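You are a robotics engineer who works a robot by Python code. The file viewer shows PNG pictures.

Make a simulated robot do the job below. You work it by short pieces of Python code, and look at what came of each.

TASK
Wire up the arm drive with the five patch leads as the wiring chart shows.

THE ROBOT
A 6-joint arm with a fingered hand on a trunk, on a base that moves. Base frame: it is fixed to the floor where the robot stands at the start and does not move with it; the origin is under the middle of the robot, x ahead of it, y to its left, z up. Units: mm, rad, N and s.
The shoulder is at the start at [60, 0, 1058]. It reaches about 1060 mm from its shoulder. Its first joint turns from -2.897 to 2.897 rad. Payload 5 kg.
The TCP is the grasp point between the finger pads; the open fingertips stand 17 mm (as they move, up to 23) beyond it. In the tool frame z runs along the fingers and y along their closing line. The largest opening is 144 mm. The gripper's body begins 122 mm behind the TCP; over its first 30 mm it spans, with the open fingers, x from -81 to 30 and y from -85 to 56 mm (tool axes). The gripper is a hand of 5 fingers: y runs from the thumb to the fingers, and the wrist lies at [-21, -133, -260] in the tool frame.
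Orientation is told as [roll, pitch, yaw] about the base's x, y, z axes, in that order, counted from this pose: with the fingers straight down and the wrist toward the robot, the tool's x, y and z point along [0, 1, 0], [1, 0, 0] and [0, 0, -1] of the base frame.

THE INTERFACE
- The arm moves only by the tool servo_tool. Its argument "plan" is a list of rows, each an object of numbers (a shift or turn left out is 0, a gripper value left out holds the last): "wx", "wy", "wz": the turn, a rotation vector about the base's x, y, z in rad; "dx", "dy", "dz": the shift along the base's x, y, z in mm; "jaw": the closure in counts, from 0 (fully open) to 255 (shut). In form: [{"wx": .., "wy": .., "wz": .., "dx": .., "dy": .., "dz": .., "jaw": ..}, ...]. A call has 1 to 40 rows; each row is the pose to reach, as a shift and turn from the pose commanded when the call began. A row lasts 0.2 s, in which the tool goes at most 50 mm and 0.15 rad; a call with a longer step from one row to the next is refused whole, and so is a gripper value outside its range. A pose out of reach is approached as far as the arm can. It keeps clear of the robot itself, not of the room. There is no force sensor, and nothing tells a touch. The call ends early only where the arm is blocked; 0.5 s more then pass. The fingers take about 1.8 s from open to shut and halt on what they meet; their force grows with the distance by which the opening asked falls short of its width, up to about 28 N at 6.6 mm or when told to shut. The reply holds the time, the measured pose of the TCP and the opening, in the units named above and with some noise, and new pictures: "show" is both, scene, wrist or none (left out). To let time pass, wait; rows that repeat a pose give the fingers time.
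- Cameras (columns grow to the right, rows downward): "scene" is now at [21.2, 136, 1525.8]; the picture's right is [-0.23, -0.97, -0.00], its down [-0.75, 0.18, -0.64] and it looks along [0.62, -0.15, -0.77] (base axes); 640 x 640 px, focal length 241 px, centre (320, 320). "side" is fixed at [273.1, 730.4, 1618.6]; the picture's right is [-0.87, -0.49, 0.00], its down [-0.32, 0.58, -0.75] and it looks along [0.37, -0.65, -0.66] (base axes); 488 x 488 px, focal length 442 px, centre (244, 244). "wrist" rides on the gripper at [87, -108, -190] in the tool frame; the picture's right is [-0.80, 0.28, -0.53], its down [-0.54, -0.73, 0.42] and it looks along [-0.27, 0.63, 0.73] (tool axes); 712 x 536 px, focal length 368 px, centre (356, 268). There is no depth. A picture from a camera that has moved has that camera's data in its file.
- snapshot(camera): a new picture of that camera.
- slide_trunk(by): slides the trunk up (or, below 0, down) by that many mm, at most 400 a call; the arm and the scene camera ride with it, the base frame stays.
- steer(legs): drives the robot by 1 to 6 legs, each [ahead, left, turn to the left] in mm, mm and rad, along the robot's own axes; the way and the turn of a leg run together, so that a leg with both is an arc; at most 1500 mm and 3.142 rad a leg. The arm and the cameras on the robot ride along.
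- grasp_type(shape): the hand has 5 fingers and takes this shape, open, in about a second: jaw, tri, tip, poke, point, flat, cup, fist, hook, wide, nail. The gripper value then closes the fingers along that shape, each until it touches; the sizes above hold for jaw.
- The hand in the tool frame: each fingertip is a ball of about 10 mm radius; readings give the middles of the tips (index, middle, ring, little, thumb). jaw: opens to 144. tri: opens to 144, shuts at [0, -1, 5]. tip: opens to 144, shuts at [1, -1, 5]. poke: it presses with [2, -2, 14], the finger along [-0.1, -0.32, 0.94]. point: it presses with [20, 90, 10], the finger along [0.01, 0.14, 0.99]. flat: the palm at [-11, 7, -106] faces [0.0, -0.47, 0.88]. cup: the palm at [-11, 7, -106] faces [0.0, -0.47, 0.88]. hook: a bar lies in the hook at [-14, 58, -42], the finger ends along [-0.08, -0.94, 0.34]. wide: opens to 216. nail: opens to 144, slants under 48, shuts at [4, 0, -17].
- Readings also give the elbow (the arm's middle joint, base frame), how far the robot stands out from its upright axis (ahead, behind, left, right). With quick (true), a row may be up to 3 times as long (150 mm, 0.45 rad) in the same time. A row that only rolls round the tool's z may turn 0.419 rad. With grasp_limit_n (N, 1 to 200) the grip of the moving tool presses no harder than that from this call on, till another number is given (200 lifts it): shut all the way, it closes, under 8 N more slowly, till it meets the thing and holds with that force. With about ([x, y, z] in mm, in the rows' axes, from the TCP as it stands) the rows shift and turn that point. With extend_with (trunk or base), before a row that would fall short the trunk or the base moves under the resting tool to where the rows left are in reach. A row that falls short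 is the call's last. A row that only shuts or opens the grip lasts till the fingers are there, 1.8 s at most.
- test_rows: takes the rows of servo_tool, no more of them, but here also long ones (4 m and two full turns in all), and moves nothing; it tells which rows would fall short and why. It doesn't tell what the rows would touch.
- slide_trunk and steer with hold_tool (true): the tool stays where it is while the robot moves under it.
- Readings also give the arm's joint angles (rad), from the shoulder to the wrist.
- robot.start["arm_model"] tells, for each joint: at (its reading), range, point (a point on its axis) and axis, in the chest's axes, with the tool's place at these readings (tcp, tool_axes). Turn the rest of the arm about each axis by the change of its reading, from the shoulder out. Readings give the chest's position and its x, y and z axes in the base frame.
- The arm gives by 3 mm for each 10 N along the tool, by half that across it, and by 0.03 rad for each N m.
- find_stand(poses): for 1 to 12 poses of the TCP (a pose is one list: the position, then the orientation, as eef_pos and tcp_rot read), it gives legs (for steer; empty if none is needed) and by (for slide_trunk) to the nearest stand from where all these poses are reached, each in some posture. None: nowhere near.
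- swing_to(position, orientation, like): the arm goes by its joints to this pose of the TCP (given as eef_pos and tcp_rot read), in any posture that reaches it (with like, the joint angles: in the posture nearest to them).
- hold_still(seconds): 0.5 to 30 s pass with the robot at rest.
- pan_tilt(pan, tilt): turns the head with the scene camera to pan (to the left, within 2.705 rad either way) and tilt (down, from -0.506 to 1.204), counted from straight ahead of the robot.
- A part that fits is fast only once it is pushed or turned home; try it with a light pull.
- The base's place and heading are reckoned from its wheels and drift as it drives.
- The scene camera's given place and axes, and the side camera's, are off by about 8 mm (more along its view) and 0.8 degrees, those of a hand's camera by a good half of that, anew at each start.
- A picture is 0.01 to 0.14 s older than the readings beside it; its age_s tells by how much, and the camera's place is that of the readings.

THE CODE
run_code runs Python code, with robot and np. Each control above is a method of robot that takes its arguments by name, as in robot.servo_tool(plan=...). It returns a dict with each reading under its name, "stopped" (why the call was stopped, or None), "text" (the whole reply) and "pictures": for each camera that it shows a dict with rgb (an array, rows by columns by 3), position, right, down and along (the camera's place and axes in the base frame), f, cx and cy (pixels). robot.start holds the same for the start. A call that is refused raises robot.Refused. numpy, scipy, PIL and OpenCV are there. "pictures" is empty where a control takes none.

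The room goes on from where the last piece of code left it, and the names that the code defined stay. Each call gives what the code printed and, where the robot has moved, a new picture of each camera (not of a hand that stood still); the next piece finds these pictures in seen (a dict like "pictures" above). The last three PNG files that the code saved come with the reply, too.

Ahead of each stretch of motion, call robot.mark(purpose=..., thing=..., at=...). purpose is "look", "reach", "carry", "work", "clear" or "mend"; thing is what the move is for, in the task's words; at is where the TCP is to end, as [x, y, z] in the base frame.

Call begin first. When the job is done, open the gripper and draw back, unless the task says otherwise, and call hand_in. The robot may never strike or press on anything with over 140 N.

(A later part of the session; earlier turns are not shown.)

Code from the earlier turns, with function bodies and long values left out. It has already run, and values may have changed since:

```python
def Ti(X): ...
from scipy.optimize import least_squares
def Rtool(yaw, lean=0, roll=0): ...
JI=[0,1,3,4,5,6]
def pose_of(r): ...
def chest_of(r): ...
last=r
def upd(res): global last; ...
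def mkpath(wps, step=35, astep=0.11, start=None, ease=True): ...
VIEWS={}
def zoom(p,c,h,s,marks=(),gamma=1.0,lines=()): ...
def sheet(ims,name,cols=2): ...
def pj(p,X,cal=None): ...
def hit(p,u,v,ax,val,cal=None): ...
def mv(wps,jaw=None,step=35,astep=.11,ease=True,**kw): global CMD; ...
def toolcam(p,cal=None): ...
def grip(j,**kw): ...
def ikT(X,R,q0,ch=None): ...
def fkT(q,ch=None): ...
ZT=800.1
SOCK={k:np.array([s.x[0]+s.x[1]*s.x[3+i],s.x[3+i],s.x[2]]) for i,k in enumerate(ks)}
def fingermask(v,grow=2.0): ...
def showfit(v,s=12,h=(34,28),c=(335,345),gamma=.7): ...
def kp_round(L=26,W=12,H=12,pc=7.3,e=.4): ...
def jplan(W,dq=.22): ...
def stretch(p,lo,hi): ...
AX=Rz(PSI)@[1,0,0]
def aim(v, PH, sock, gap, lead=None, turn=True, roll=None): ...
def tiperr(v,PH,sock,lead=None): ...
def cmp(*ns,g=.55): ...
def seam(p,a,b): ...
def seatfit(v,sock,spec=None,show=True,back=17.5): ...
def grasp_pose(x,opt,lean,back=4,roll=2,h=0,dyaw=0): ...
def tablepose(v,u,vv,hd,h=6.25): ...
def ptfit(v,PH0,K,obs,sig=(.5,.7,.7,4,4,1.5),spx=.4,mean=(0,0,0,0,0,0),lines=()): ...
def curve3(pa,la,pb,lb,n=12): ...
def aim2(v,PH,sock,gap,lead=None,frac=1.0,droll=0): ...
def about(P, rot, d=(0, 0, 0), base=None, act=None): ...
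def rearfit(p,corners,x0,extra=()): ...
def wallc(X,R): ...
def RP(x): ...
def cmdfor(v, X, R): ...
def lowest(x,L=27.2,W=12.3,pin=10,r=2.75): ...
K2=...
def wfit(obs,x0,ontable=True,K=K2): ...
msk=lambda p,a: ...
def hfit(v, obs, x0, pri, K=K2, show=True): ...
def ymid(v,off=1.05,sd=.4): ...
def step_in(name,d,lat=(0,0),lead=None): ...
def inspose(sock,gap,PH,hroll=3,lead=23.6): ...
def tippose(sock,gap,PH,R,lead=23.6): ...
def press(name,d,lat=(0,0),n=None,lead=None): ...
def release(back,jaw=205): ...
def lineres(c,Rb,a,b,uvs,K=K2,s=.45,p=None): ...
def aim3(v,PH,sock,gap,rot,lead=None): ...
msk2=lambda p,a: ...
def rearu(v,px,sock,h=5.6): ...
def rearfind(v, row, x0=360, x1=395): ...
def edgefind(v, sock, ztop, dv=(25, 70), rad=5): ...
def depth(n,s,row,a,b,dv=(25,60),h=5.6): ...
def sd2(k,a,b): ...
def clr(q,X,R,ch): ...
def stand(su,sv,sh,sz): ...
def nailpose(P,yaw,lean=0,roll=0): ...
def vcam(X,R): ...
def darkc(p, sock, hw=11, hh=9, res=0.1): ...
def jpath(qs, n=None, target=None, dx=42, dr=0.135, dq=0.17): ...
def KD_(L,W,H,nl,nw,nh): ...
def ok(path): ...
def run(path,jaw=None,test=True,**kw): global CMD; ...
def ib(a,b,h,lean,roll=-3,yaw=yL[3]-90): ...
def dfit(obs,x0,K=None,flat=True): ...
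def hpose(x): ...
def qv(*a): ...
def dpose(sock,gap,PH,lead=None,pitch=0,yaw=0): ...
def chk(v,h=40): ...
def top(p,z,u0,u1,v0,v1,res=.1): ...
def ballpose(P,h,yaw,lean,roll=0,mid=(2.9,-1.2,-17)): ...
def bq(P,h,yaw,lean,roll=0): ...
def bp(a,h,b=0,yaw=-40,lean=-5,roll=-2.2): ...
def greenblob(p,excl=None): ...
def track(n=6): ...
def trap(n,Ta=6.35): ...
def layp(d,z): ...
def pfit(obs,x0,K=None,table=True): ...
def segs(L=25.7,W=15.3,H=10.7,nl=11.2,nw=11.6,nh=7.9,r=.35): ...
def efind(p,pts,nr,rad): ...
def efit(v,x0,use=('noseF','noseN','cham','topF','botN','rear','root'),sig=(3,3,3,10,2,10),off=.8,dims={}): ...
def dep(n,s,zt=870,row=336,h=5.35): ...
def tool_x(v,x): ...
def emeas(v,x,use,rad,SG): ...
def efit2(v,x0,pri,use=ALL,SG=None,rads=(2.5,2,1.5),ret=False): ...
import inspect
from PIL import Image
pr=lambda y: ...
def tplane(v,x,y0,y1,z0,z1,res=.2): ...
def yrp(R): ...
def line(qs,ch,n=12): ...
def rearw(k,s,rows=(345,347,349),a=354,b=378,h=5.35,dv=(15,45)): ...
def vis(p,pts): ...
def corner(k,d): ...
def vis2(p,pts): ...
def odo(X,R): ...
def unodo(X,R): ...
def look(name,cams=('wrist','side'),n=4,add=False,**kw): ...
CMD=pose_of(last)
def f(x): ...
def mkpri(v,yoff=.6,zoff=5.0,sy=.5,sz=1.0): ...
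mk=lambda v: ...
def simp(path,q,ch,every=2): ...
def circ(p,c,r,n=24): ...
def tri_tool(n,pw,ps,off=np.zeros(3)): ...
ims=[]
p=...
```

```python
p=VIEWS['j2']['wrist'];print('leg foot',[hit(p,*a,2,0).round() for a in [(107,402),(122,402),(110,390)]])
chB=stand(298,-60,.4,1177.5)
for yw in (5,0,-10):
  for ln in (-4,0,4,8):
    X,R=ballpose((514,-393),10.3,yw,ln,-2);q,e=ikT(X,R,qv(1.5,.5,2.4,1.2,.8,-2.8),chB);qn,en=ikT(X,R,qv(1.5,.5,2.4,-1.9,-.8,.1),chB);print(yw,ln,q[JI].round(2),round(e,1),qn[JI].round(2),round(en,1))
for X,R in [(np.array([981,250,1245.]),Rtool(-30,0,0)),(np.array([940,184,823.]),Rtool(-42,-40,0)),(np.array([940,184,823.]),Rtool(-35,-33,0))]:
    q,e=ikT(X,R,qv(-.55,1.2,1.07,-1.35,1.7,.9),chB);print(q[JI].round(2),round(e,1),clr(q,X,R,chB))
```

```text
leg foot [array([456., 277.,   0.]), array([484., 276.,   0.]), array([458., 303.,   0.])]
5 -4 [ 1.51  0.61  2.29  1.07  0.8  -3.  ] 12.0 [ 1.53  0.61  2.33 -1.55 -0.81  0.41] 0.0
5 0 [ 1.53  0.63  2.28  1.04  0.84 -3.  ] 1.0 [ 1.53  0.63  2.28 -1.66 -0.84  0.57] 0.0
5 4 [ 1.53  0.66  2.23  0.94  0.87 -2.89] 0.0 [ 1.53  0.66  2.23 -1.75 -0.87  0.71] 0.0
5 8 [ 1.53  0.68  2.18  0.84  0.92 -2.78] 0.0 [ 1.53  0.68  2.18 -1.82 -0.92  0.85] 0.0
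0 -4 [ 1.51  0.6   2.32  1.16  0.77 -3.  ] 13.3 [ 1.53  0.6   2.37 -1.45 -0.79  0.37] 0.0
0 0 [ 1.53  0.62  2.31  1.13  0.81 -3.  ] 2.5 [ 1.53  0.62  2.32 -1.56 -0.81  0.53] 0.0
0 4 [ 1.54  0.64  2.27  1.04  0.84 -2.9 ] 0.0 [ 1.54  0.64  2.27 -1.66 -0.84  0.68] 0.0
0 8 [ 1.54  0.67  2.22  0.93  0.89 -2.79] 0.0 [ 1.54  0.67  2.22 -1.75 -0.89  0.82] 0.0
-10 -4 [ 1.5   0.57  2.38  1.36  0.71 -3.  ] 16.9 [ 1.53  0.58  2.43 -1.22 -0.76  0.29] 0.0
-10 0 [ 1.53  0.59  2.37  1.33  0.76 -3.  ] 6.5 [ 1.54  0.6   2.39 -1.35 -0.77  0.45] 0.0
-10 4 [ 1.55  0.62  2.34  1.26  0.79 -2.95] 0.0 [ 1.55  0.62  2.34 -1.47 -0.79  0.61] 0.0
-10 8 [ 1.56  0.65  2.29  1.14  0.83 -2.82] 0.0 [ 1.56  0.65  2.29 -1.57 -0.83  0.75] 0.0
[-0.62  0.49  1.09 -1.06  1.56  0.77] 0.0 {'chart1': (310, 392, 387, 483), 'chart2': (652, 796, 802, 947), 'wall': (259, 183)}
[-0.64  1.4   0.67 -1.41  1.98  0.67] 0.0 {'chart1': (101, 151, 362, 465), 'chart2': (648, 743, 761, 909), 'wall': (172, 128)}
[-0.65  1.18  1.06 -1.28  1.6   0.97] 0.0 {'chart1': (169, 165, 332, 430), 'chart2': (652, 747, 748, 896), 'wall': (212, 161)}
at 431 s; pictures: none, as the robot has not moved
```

```python
robot.mark(purpose='clear',thing='yellow lead plug in CONTROLLER SHOULDER',at=list(map(float,Ti([775,170,890]))))
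run((CMD,[(CMD[0]+[1.4,0.5,0],CMD[1])]),jaw=240)
run((CMD,[(CMD[0]+[0,1.2,0],CMD[1])]),jaw=214);grip(214)
print(last['fingertips'][0],last['fingertips'][4])
X0,Rc0=CMD
mv([(X0+[0,0,7],Rc0),(X0+[-2,1,25],Rc0),(np.array([775,172,890.]),Rtool(-86,-2,-1))],step=16)
v=look('j17',('wrist',),n=6)
sheet([top(v['wrist'],847.35,760,815,90,190,res=.08)],'a.png',1)
```

```text
t 431.7 stop None X [782.2 162.5 829.1] rpy [ -3.2  -1.7 -89.7] w 10.4 tips [3.4, 14.8, -16.3] [4.3, -15.8, -17.8] q [-0.686, 1.175, 0.0, 0.972, -1.045, 1.819, 1.824] chestz 1177.6
   err [-0.7  0.6 -0. ] [-0.1  -0.14 -0.36]
t 432.4 stop None X [783.5 163.  828.9] rpy [ -3.3  -1.7 -89.7] w 14.3 tips [4.1, 18.1, -16.0] [3.6, -17.9, -18.5] q [-0.686, 1.182, 0.0, 0.96, -1.047, 1.827, 1.817] chestz 1177.6
   err [ 0.6 -0.1 -0.2] [-0.1  -0.03 -0.36]
t 433.3 stop None X [783.4 166.2 830.5] rpy [ -3.2  -1.8 -89.4] w 23.6 tips [3.6, 21.2, -15.9] [4.0, -22.7, -17.5] q [-0.689, 1.183, 0.0, 0.953, -1.052, 1.834, 1.812] chestz 1177.6
   err [0.5 3.  1.4] [-0.16 -0.09 -0.13]
[3.6, 21.2, -15.9] [4.0, -22.7, -17.5]
test: every row is in reach
t 434.7 stop None X [775.  172.8 889.6] rpy [ -1.9  -1.  -86.1] w 24.3 tips [2.5, 23.1, -15.4] [4.0, -22.7, -17.5] q [-0.714, 1.025, 0.0, 1.089, -1.063, 1.812, 1.799] chestz 1177.6
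   err [ 0.   0.8 -0.4] [ 0.03 -0.11 -0.09]
reg d [-0.75  0.25 -0.  ] [-0.05 -0.07 -0.01] sd [0.06 0.08 0.09] ncc 0.9 n 31607 TCP [773.96 173.16 889.59]
at 435 s; pictures: scene, wrist, side, a.png
```

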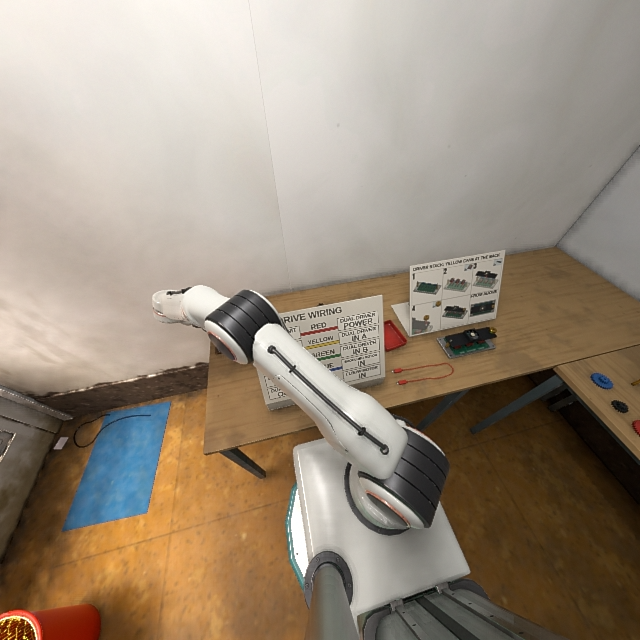

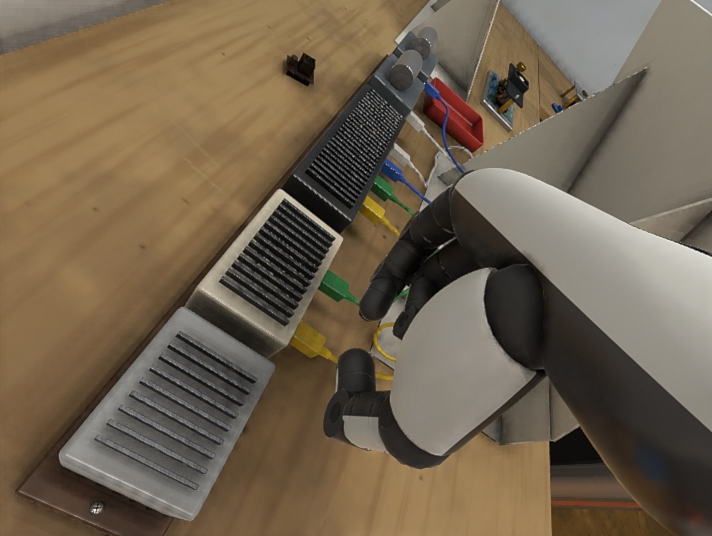

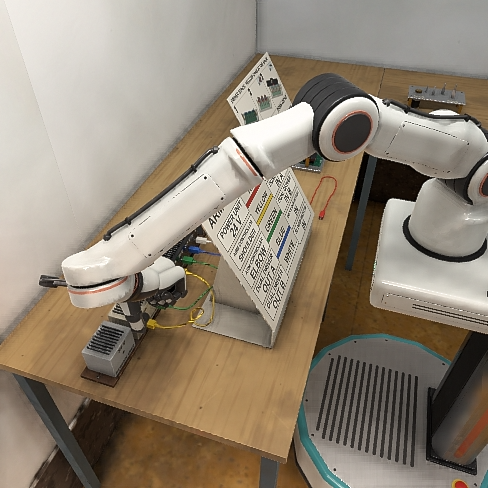

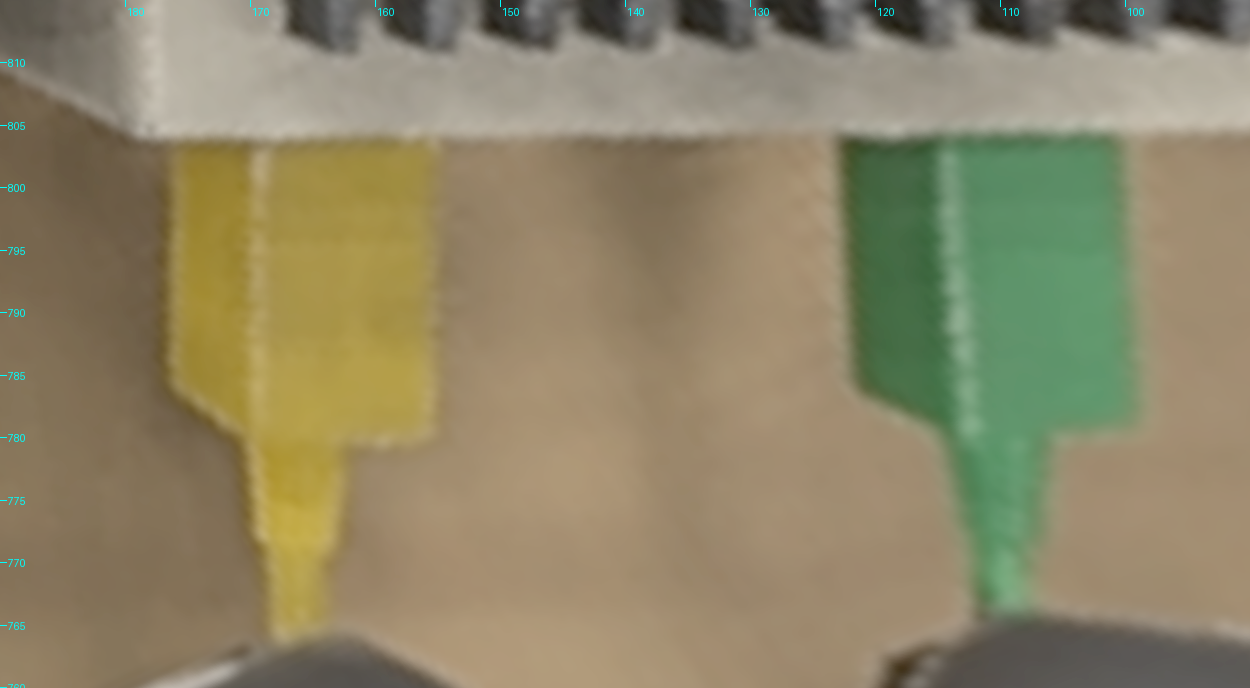

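```python
robot.mark(purpose='reach',thing='red lead, near plug',at=list(map(float,Ti([510,-393,794]))))
p1=mkpath([(np.array([765,185,980.]),Rtool(-78,0,0)),(np.array([715,170,1140.]),Rtool(-62,0,0)),(np.array([650,100,1220.]),Rtool(-50,0,0))],step=45,astep=.13,start=CMD)
q=simp(p1,np.array(last['joint angles']),chest_of(last),3)
run(p1,jaw=205)
c,Rb=chest_of(last);d=Rb.T@(np.array([299,-60,c[2]])-c);print(d)
upd(robot.steer(legs=[[float(d[0]),float(d[1]),0]]));CMD=pose_of(last);print(chest_of(last))
v=look('k0',('wrist','side'),n=6,sp=3,sr=.006)
```

```text
0 [773. 177. 914.] [ -1.  -1. -84.] [-0.72  0.97  1.12 -1.07  1.81  1.77] 0 (313, 175, 140, 253) (693, 744, 702, 789)
3 [ 759.  184. 1013.] [  0.   0. -75.] [-0.76  0.74  1.27 -1.12  1.8   1.66] 0 (386, 240, 110, 255) (694, 776, 713, 815)
6 [ 715.  170. 1140.] [  0.   0. -62.] [-0.8   0.42  1.44 -1.19  1.84  1.42] 0 (421, 330, 164, 293) (694, 814, 726, 846)
9 [ 665.  118. 1207.] [  0.   0. -52.] [-0.81  0.12  1.68 -1.19  1.78  1.28] 0 (421, 380, 220, 314) (694, 828, 709, 837)
10 [ 650.  100. 1220.] [  0.   0. -50.] [-0.81  0.04  1.75 -1.19  1.77  1.24] 0 (421, 393, 235, 319) (694, 828, 702, 831)
max dq [0.02 0.11 0.   0.09 0.03 0.02 0.08]
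test: every row is in reach
t 437.4 stop None X [ 650.6   99.2 1220.2] rpy [  0.4   0.1 -50. ] w 26.6 tips [3.8, 25.5, -14.8] [3.2, -26.0, -16.9] q [-0.805, 0.038, 0.0, 1.745, -1.189, 1.761, 1.248] chestz 1178.0
   err [ 0.6 -0.8  0.2] [ 0.35 -0.23  0.04]
[129.07  87.12   0.14]
t 439.1 stop None X [ 782.2  187.  1219.6] rpy [  0.1   0.1 -50.1] w 26.6 tips [3.8, 25.5, -14.8] [3.2, -26.0, -16.9] q [-0.805, 0.044, 0.0, 1.738, -1.192, 1.768, 1.244] chestz 1176.6
(array([ 300.28,  -62.04, 1176.6 ]), array([[ 1.  , -0.01,  0.  ],
       [ 0.01,  1.  ,  0.  ],
       [-0.  , -0.  ,  1.  ]]))
reg d [ 1.2  -0.26  0.54] [0.11 0.14 0.04] sd [0.48 0.48 0.23] ncc 0.92 n 34771 TCP [ 783.07  187.07 1220.6 ]
at 439 s; pictures: scene, wrist, side
```

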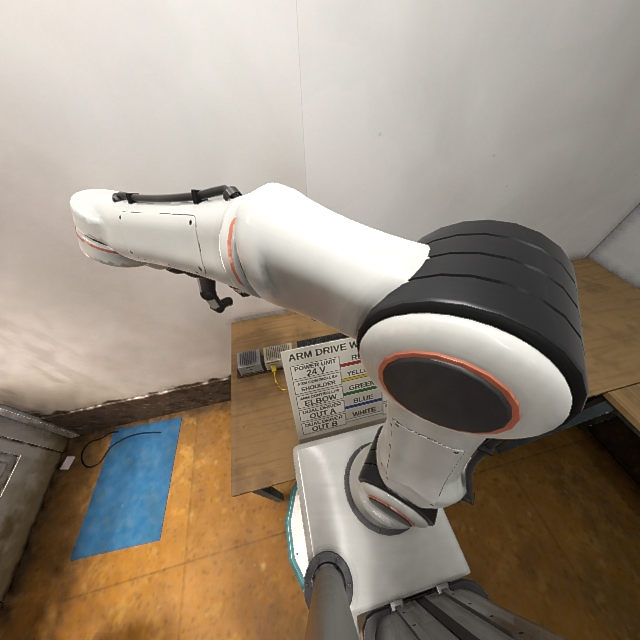

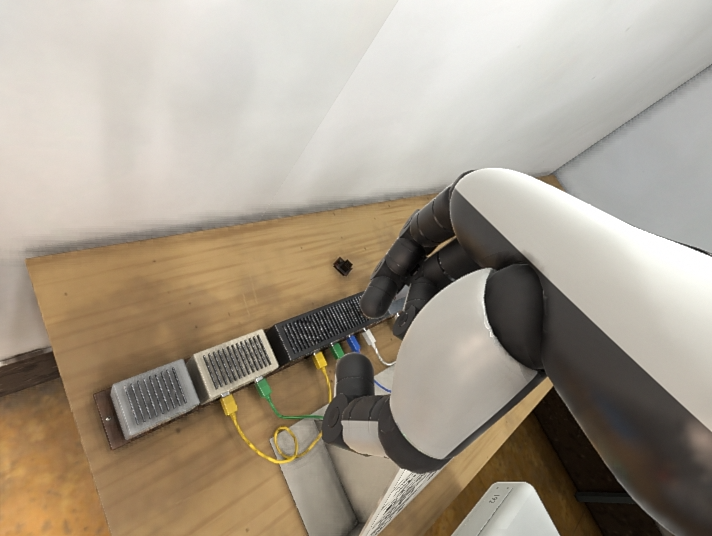

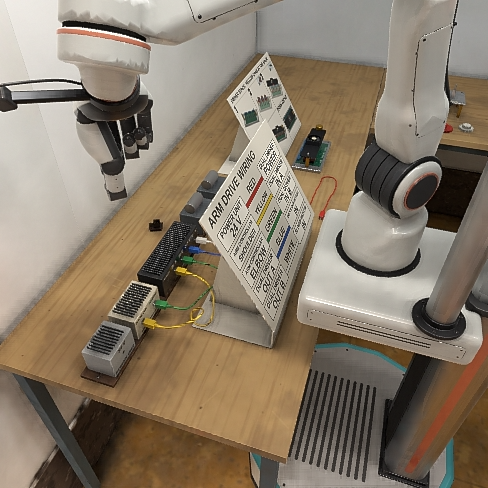

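```python
chB=chest_of(last)
Xp,Rp=ballpose((516,-393),60,-5,6,-2)
Wp=[(np.array([765,0,1220.]),Rtool(-50,0,0)),(np.array([725,-235,1205.]),Rtool(-42,0,0)),(np.array([630,-385,1140.]),Rtool(-25,2,0)),(np.array([545,-410,980.]),Rtool(-10,5,-1)),(Xp,Rp)]
q=np.array(last['joint angles']);qs=[q]
pp=mkpath(Wp,step=20,astep=.06,start=CMD,ease=False)
for X,R in pp[1]:
    q,e=ikT(X,R,q);qs.append(q)
qs=np.array(qs);k=int(np.argmin([np.linalg.norm(X-Wp[1][0]) for X,R in pp[1]]))+1
print(len(qs),k,e)
path,Q=jpath(qs[np.r_[0:k:4,k]],dq=.17)
for (X,R),q in list(zip(path[1],Q))[::2]: print(X.round(),yrp(R),q[JI].round(2),clr(q,X,R,chB)['chart1'])
X,R=path[1][-1];p=vcam(X,R);print([pj(p,SOCK[s]).round() for s in ('outA','outB','m1','m2')],p['CM'][0].round())
for q in qs[k::5]: X,R=fkT(q);c=clr(q,X,R,chB);print(X.round(),yrp(R),q[JI].round(2),c['chart1'],c['chart2'])
print(qs[-1])
top(v['wrist'],847.35,760,830,-145,185,res=.2).save('a.png')
```

```text
48 21 2.044790543286021e-13
[ 781.  172. 1220.] [  0.   0. -50.] [-0.78  0.01  1.77 -1.19  1.75  1.24] (308, 390, 244, 365)
[ 775.   96. 1220.] [  0.   0. -50.] [-0.66 -0.14  1.93 -1.15  1.64  1.19] (308, 368, 232, 328)
[ 767.   13. 1220.] [  0.   0. -50.] [-0.48 -0.29  2.07 -1.1   1.52  1.09] (308, 361, 230, 304)
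[ 757.  -70. 1218.] [ -0.   0. -48.] [-0.25 -0.42  2.18 -1.    1.34  0.91] (308, 360, 227, 296)
[ 744. -152. 1213.] [ -0.   0. -45.] [ 0.05 -0.5   2.25 -0.82  1.12  0.64] (308, 357, 219, 287)
[ 729. -219. 1207.] [ -0.  -0. -43.] [ 0.32 -0.52  2.27 -0.6   0.95  0.34] (308, 353, 212, 278)
[array([ 78., 390.]), array([117., 380.]), array([199., 359.]), array([276., 340.])] [ 704.  -86. 1404.]
[ 727. -229. 1206.] [ -0.   0. -42.] [ 0.36 -0.51  2.27 -0.56  0.93  0.29] (308, 353, 211, 277) (649, 571, 406, 535)
[ 684. -324. 1182.] [  1.   0. -34.] [ 0.82 -0.44  2.28  0.03  0.8  -0.57] (308, 345, 191, 257) (649, 521, 353, 474)
[ 628. -386. 1138.] [  2.  -0. -25.] [ 1.15 -0.29  2.28  0.41  0.89 -1.32] (308, 339, 191, 243) (649, 502, 337, 448)
[ 576. -404. 1058.] [  4.  -0. -17.] [ 1.36 -0.11  2.33  0.61  0.96 -1.87] (308, 329, 194, 232) (649, 490, 336, 445)
[ 540. -410.  961.] [ 5. -1. -9.] [ 1.48  0.16  2.34  0.74  0.96 -2.31] (308, 321, 188, 229) (649, 475, 321, 439)
[ 520. -398.  863.] [ 6. -2. -6.] [ 1.54  0.43  2.34  0.92  0.89 -2.65] (308, 293, 160, 203) (646, 449, 296, 421)
[ 1.55  0.49  0.    2.33  0.96  0.88 -2.72]
at 439 s; pictures: a.png
```

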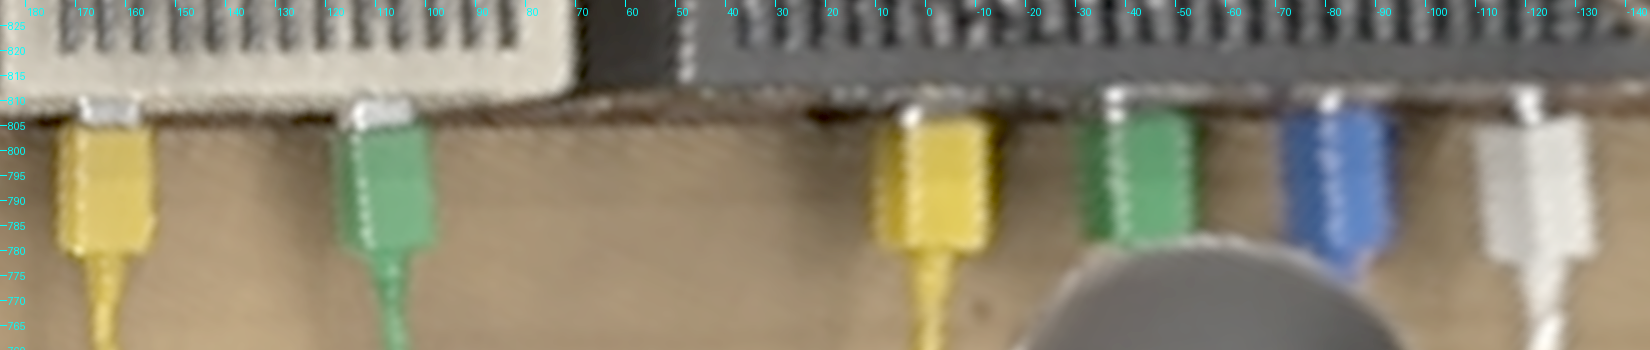

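```python
run(path)
v=look('k1',('wrist',),n=12,sp=2,sr=.003)
p=v['wrist']
sheet([top(p,848.15,760,830,-375,-55,res=.18)],'a.png',1)
sheet([zoom(p,pj(p,SOCK[s]-AX*15),18,12,gamma=.7,marks=[pj(p,SOCK[s]),pj(p,SOCK[s]-AX*3.7+[0,0,6.15]),pj(p,SOCK[s]-AX*30.7+[0,0,6.15])]) for s in ('outA','outB','m1','m2')],'b.png',4)
```

```text
test: every row is in reach
t 442.4 stop None X [ 727.4 -228.2 1206.7] rpy [ -0.1   0.2 -42.4] w 26.8 tips [3.8, 25.5, -14.8] [3.2, -26.0, -16.9] q [0.351, -0.511, 0.0, 2.269, -0.574, 0.939, 0.304] chestz 1177.1
   err [0.7 0.7 1. ] [ 0.07  0.17 -0.16]
reg d [-0.71  1.16  0.84] [-0.09 -0.11  0.05] sd [0.29 0.34 0.22] ncc 0.93 n 31323 TCP [ 726.05 -225.98 1207.14]
at 442 s; pictures: scene, wrist, side, a.png, b.png
```

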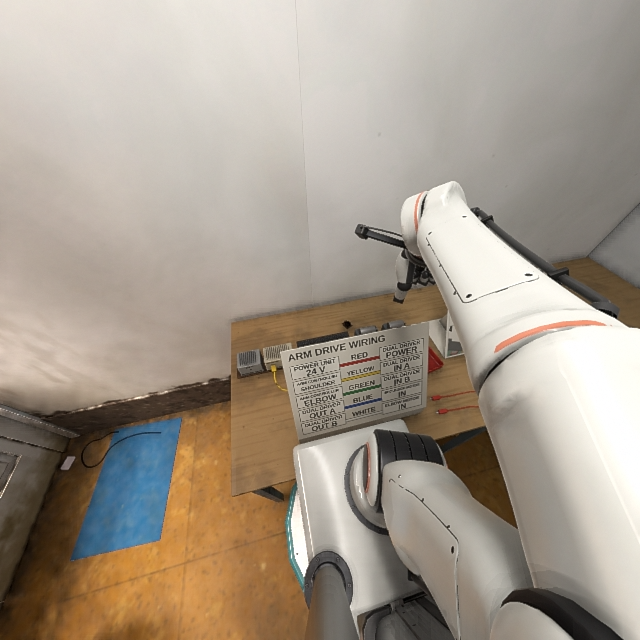

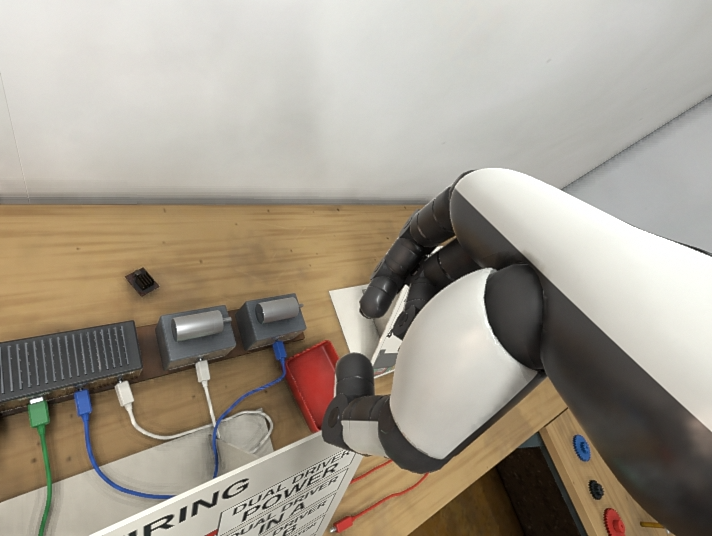

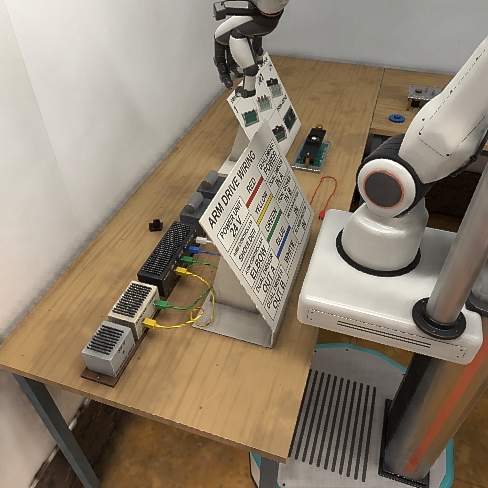

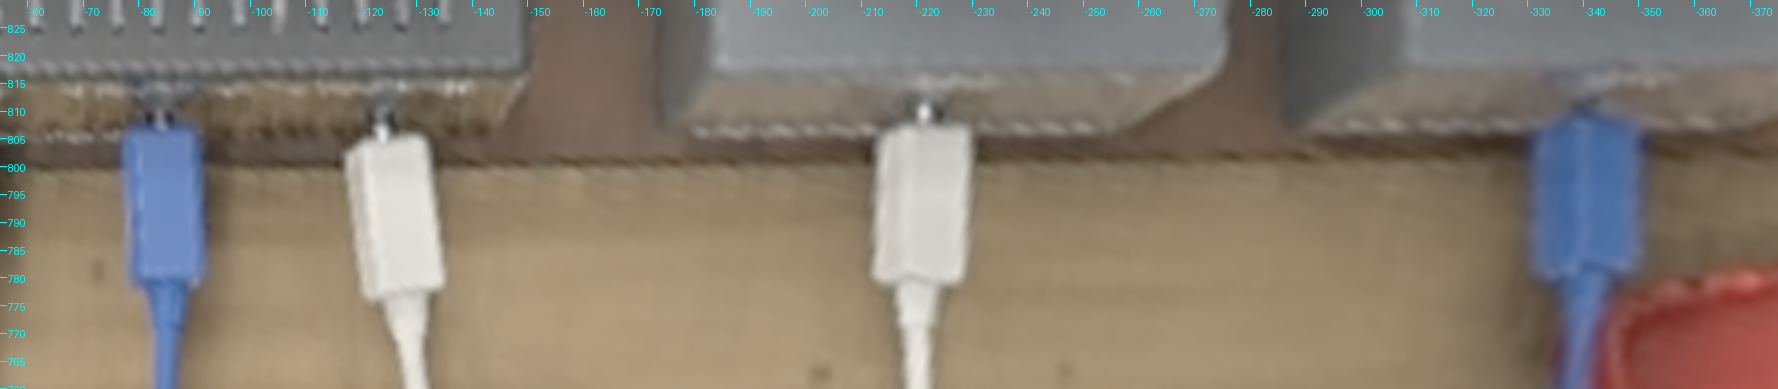

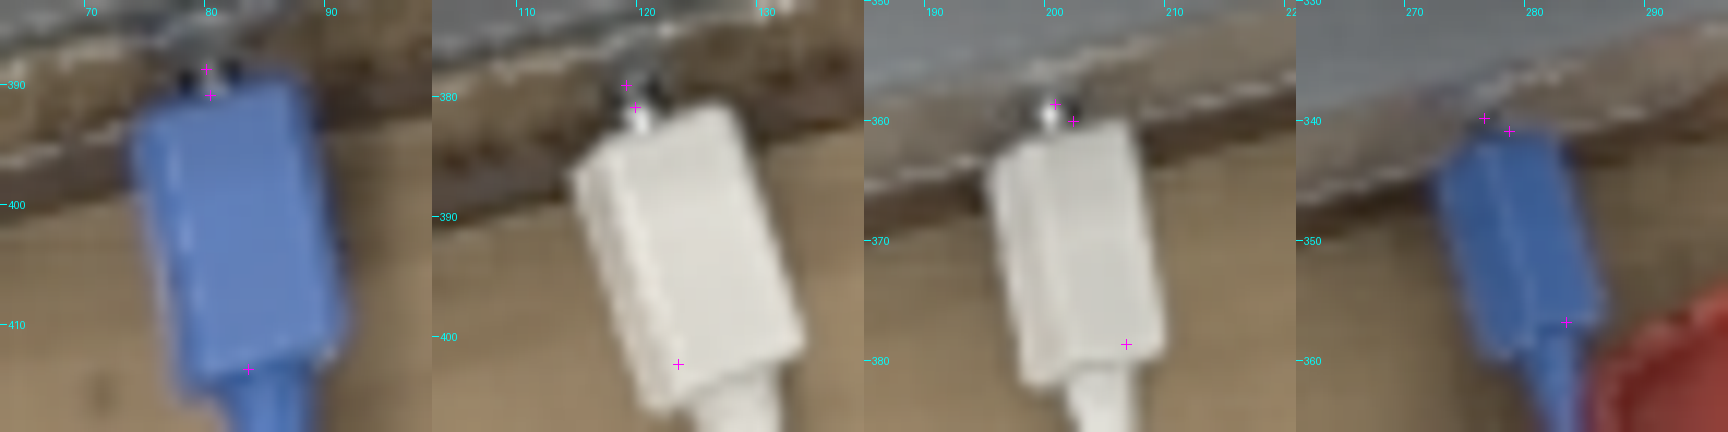

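```python
q=np.array(last['joint angles']);idx=np.r_[k+4:len(qs)-3:4,len(qs)-1]
path,Q=jpath(np.vstack([q,qs[idx]]),dq=.19)
for (X,R),q in list(zip(path[1],Q))[::3]: print(X.round(),yrp(R),q[JI].round(2),clr(q,X,R,chB)['chart1'])
run(path)
v=look('k2',('wrist','side'),n=8)
p=v['wrist']
sheet([top(p,ZT+12.3,490,590,-440,-340,res=.11),zoom(p,pj(p,[540,-390,806]),(60,60),7,gamma=.7)],'a.png')
```

```text
[ 724. -237. 1204.] [  0.   0. -41.] [ 0.4  -0.51  2.27 -0.52  0.91  0.23] (308, 352, 209, 275)
[ 697. -301. 1190.] [  1.  -0. -36.] [ 0.7  -0.47  2.28 -0.12  0.8  -0.32] (308, 347, 196, 262)
[ 659. -356. 1166.] [  2.   0. -30.] [ 0.98 -0.38  2.28  0.23  0.83 -0.91] (308, 342, 189, 251)
[ 610. -393. 1117.] [  3.  -0. -22.] [ 1.22 -0.25  2.3   0.48  0.93 -1.5 ] (308, 336, 191, 239)
[ 556. -411. 1015.] [  4.  -1. -13.] [ 1.43  0.01  2.34  0.67  0.97 -2.09] (308, 327, 197, 235)
[ 524. -402.  889.] [ 6. -2. -6.] [ 1.53  0.36  2.34  0.87  0.92 -2.57] (308, 302, 169, 213)
test: would fall short: row 3, 4, 5, 6, 7, 8, 9, 10, 11, 12, 13, 14, 15, 16, 17, 18 (row 3: the arm would meet the robot's body; short by 24.0 mm and 0.035 rad; another posture of the arm reaches the last pose; with extend_with the robot looks for a place from which the rows are in reach)
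Traceback (most recent call last):
  File "code324", line 4, in <module>
    run(path)
    ~~~^^^^^^
  File "code184", line 6, in run
    if test and len(path[1])>2: assert ok(path)
                                       ~~^^^^^^
AssertionError
at 442 s; pictures: scene, wrist, side
```

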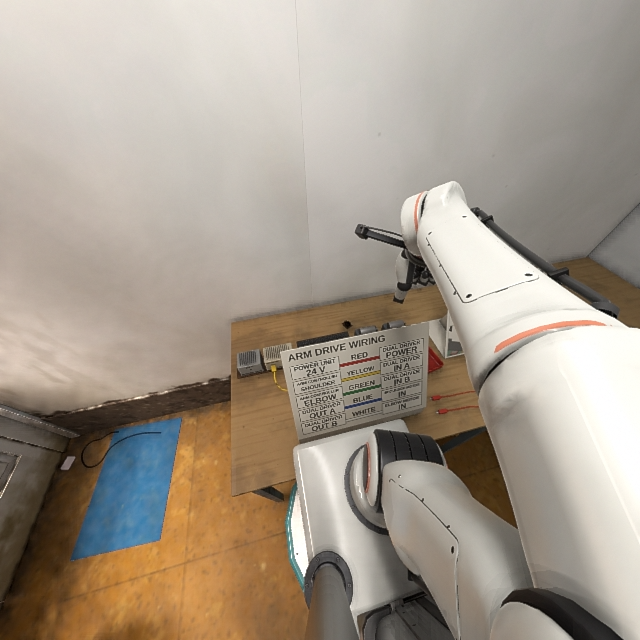

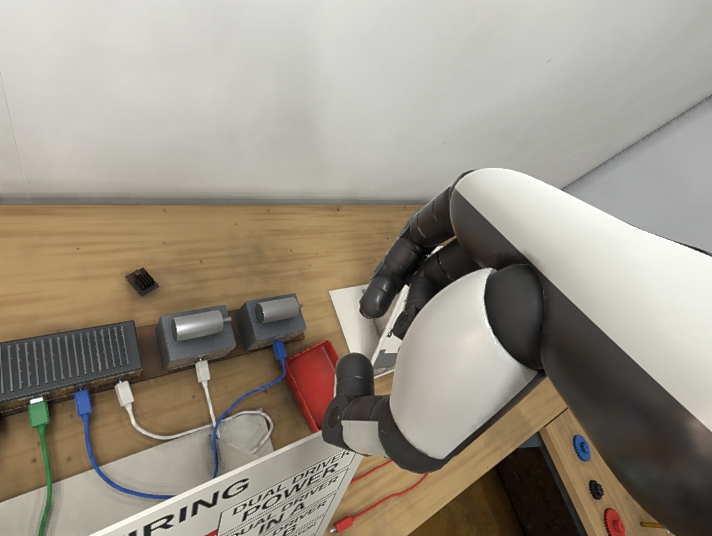

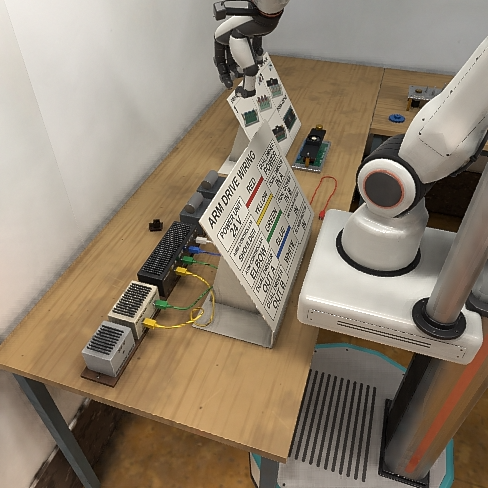

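```python
def jvia(Wp,start=None,q=None,dq=.19,skip=4,dx=42):
    q=np.array(last['joint angles']) if q is None else q;qs=[q]
    for X,R in mkpath(Wp,step=20,astep=.06,start=start or CMD,ease=False)[1]:
        q,e=ikT(X,R,q);assert e<.5,(X,q,e);qs.append(q)
    qs=np.array(qs);idx=np.r_[0:len(qs)-skip//2-1:skip,len(qs)-1];return jpath(qs[idx],dq=dq,dx=dx)
Wp=[(np.array([760,-320,1200.]),Rtool(-35,0,0)),(np.array([690,-450,1150.]),Rtool(-22,2,0)),(np.array([570,-445,1000.]),Rtool(-10,5,-1)),(Xp,Rp)]
path,Q=jvia(Wp)
for (X,R),q in list(zip(path[1],Q))[::2]: c=clr(q,X,R,chB);print(X.round(),yrp(R),q[JI].round(2),c['chart1'],c['chart2'])
print(ok(path))
```

```text
[ 736. -241. 1206.] [  0.  -0. -41.] [ 0.39 -0.47  2.24 -0.52  0.9   0.24] (308, 352, 212, 278) (649, 560, 394, 525)
[ 759. -305. 1201.] [ -0.  -0. -36.] [ 0.58 -0.32  2.14 -0.27  0.79 -0.1 ] (308, 344, 210, 274) (649, 510, 342, 471)
[ 752. -356. 1192.] [  1.   1. -32.] [ 0.75 -0.22  2.08 -0.01  0.78 -0.48] (308, 338, 207, 266) (649, 479, 310, 434)
[ 731. -412. 1177.] [  1.   0. -28.] [ 0.91 -0.13  2.03  0.2   0.8  -0.87] (308, 333, 212, 248) (649, 458, 288, 402)
[ 695. -451. 1155.] [  2.  -0. -23.] [ 1.07 -0.05  2.01  0.37  0.88 -1.25] (308, 339, 223, 235) (649, 453, 285, 389)
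[ 642. -451. 1101.] [  3.  -0. -17.] [ 1.22 -0.01  2.11  0.53  0.94 -1.63] (308, 328, 207, 217) (649, 454, 292, 396)
[ 590. -448. 1034.] [  4.  -1. -13.] [ 1.36  0.08  2.19  0.63  0.98 -1.98] (308, 326, 209, 220) (649, 460, 306, 411)
[ 553. -439.  960.] [ 5. -1. -9.] [ 1.46  0.23  2.24  0.73  0.97 -2.28] (308, 324, 202, 223) (649, 460, 305, 418)
[ 526. -413.  884.] [ 6. -2. -6.] [ 1.52  0.39  2.3   0.87  0.91 -2.56] (308, 301, 174, 208) (648, 450, 297, 419)
[ 518. -394.  843.] [ 6. -2. -5.] [ 1.54  0.49  2.33  0.97  0.87 -2.72] (308, 283, 152, 196) (641, 441, 289, 417)
test: every row is in reach
True
at 442 s; pictures: scene, wrist, side
```

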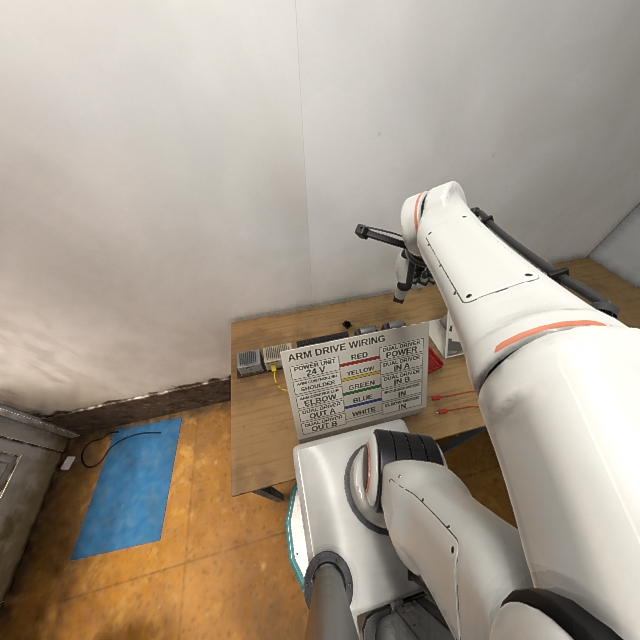

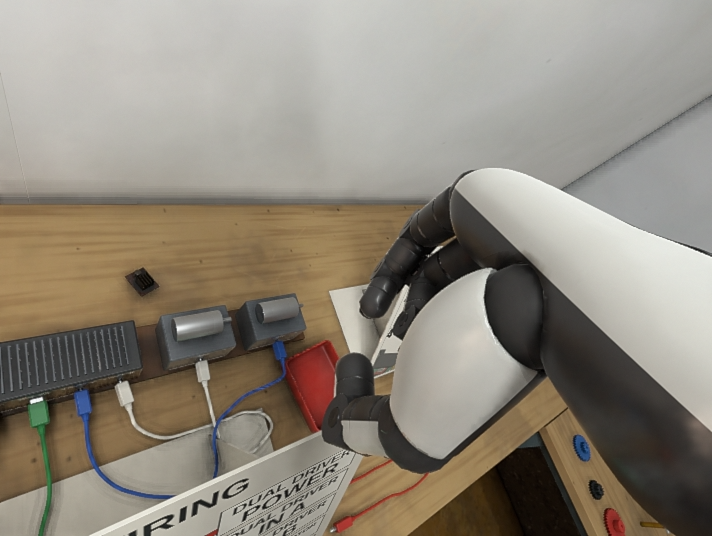

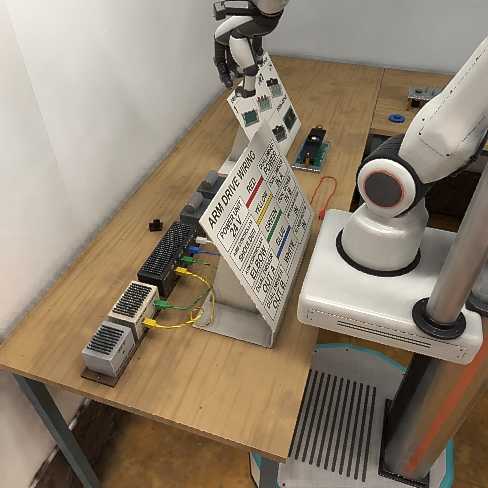

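```python
run(path)
v=look('k2',('wrist','side'),n=8)
p=v['wrist']
sheet([top(p,ZT+12.3,490,590,-440,-340,res=.11),zoom(p,pj(p,[540,-390,806]),(60,60),7,gamma=.7)],'a.png')
```

```text
test: every row is in reach
t 447.3 stop None X [ 518.5 -393.1  841.6] rpy [ 6.  -2.1 -5.3] w 26.8 tips [3.8, 25.5, -14.8] [3.2, -26.0, -16.9] q [1.541, 0.489, 0.0, 2.334, 0.976, 0.873, -2.728] chestz 1177.0
   err [ 0.8  1.2 -1.3] [-0.05 -0.07 -0.06]
reg d [-0.93 -0.22  0.16] [ 0.01 -0.02  0.03] sd [0.21 0.19 0.37] ncc 0.77 n 6395 TCP [ 518.   -393.99  842.41]
at 447 s; pictures: scene, wrist, side, a.png
```

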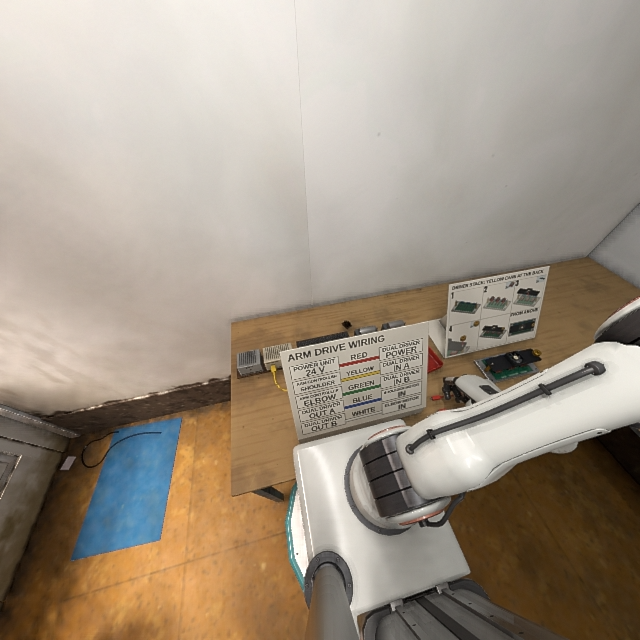

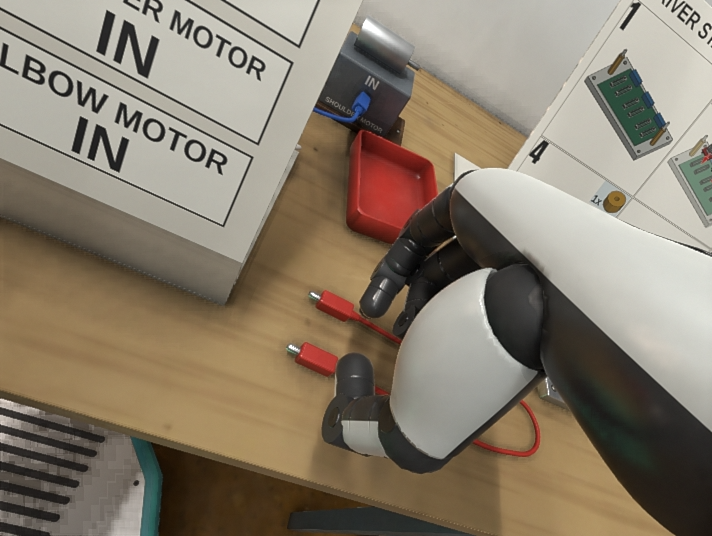

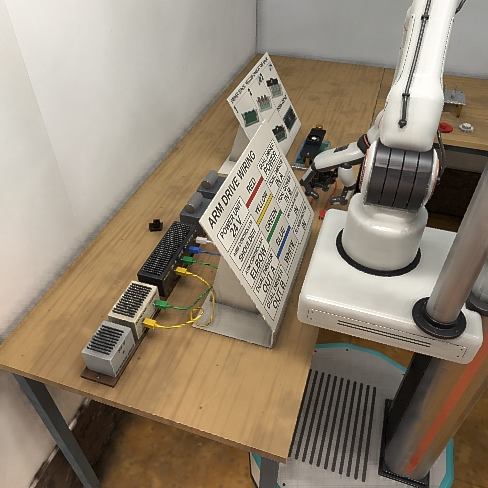

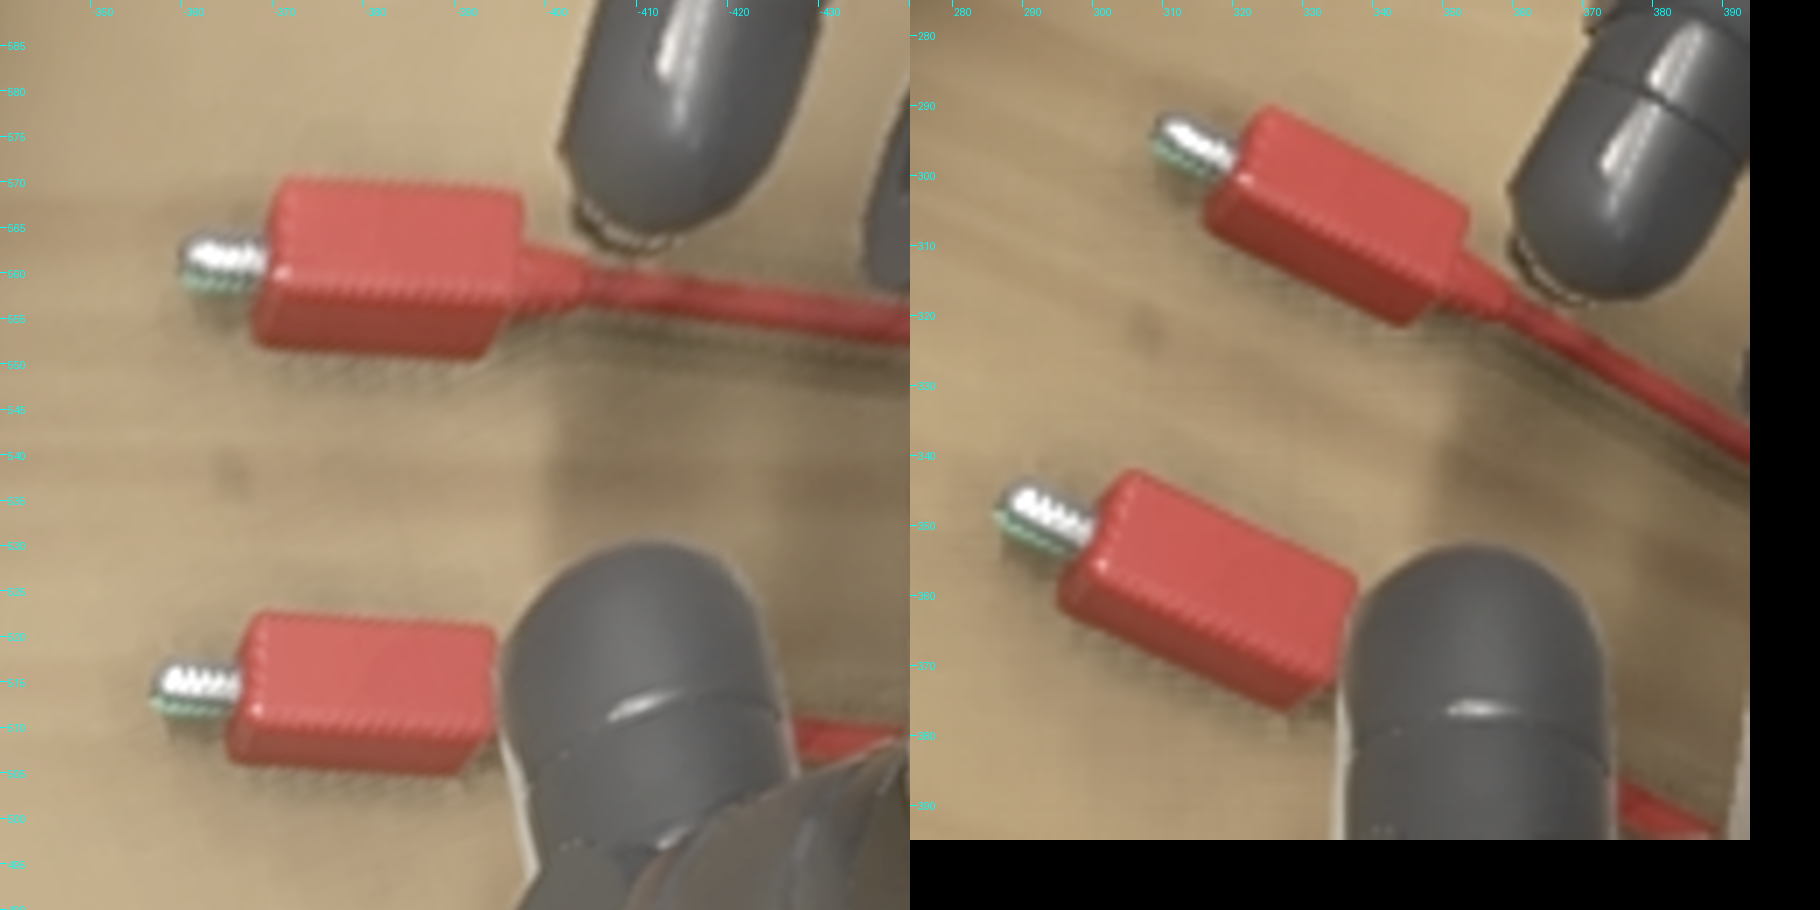

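```python
mid=(3.5,-0.25,-15.9)
def bp(u,vv,h): return cmdfor(v,*ballpose((u,vv),h,-3,6,-1.5,mid=mid))
vg=-385.7
print('give',(v['tp'][0]-CMD[0]).round(2))
robot.mark(purpose='reach',thing='red lead, near plug',at=list(map(float,Ti(bp(500,vg,10.3)[0]))))
rows=[bp(514,vg-4,50),bp(511,vg-1,37),bp(509.3,vg,26),bp(508.6,vg,19.5),bp(506.5,vg+.1,18.2),bp(503.8,vg+.3,17.3),bp(501.2,vg+.4,15.5),bp(499.6,vg+.5,13),bp(499.6,vg+.5,11.2),bp(500,vg+.5,10.4)]
run((CMD,rows),jaw=[205]*7+[210,214,214])
v=look('k3',('wrist',),n=6)
X,R=v['tp'];tp=np.array(last['fingertips']);print('balls',(X+R@tp[0]).round(1),(X+R@tp[4]).round(1),'give',(X-CMD[0]).round(2))
p=v['wrist']
sheet([top(p,ZT+12.3,475,575,-440,-340,res=.11),zoom(p,(360,310),(60,60),7,gamma=.7)],'a.png')
```

```text
give [ 0.3   0.26 -0.52]
test: every row is in reach
t 449.8 stop None X [ 499.2 -386.5  795. ] rpy [ 6.1 -1.3 -3.3] w 21.6 tips [4.4, 22.1, -16.2] [4.5, -22.0, -17.8] q [1.58, 0.627, 0.0, 2.3, 1.016, 0.84, -2.862] chestz 1177.0
   err [-1.   0.8  0.1] [ 0.01  0.02 -0.14]
reg d [-0.55  0.85  0.53] [ 0.02 -0.06  0.04] sd [0.33 0.22 0.39] ncc 0.82 n 5287 TCP [ 498.96 -386.32  795.3 ]
balls [ 520.8 -384.9  812.4] [ 476.7 -382.5  812.9] give [-1.31  0.99  0.44]
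at 450 s; pictures: scene, wrist, side, a.png
```

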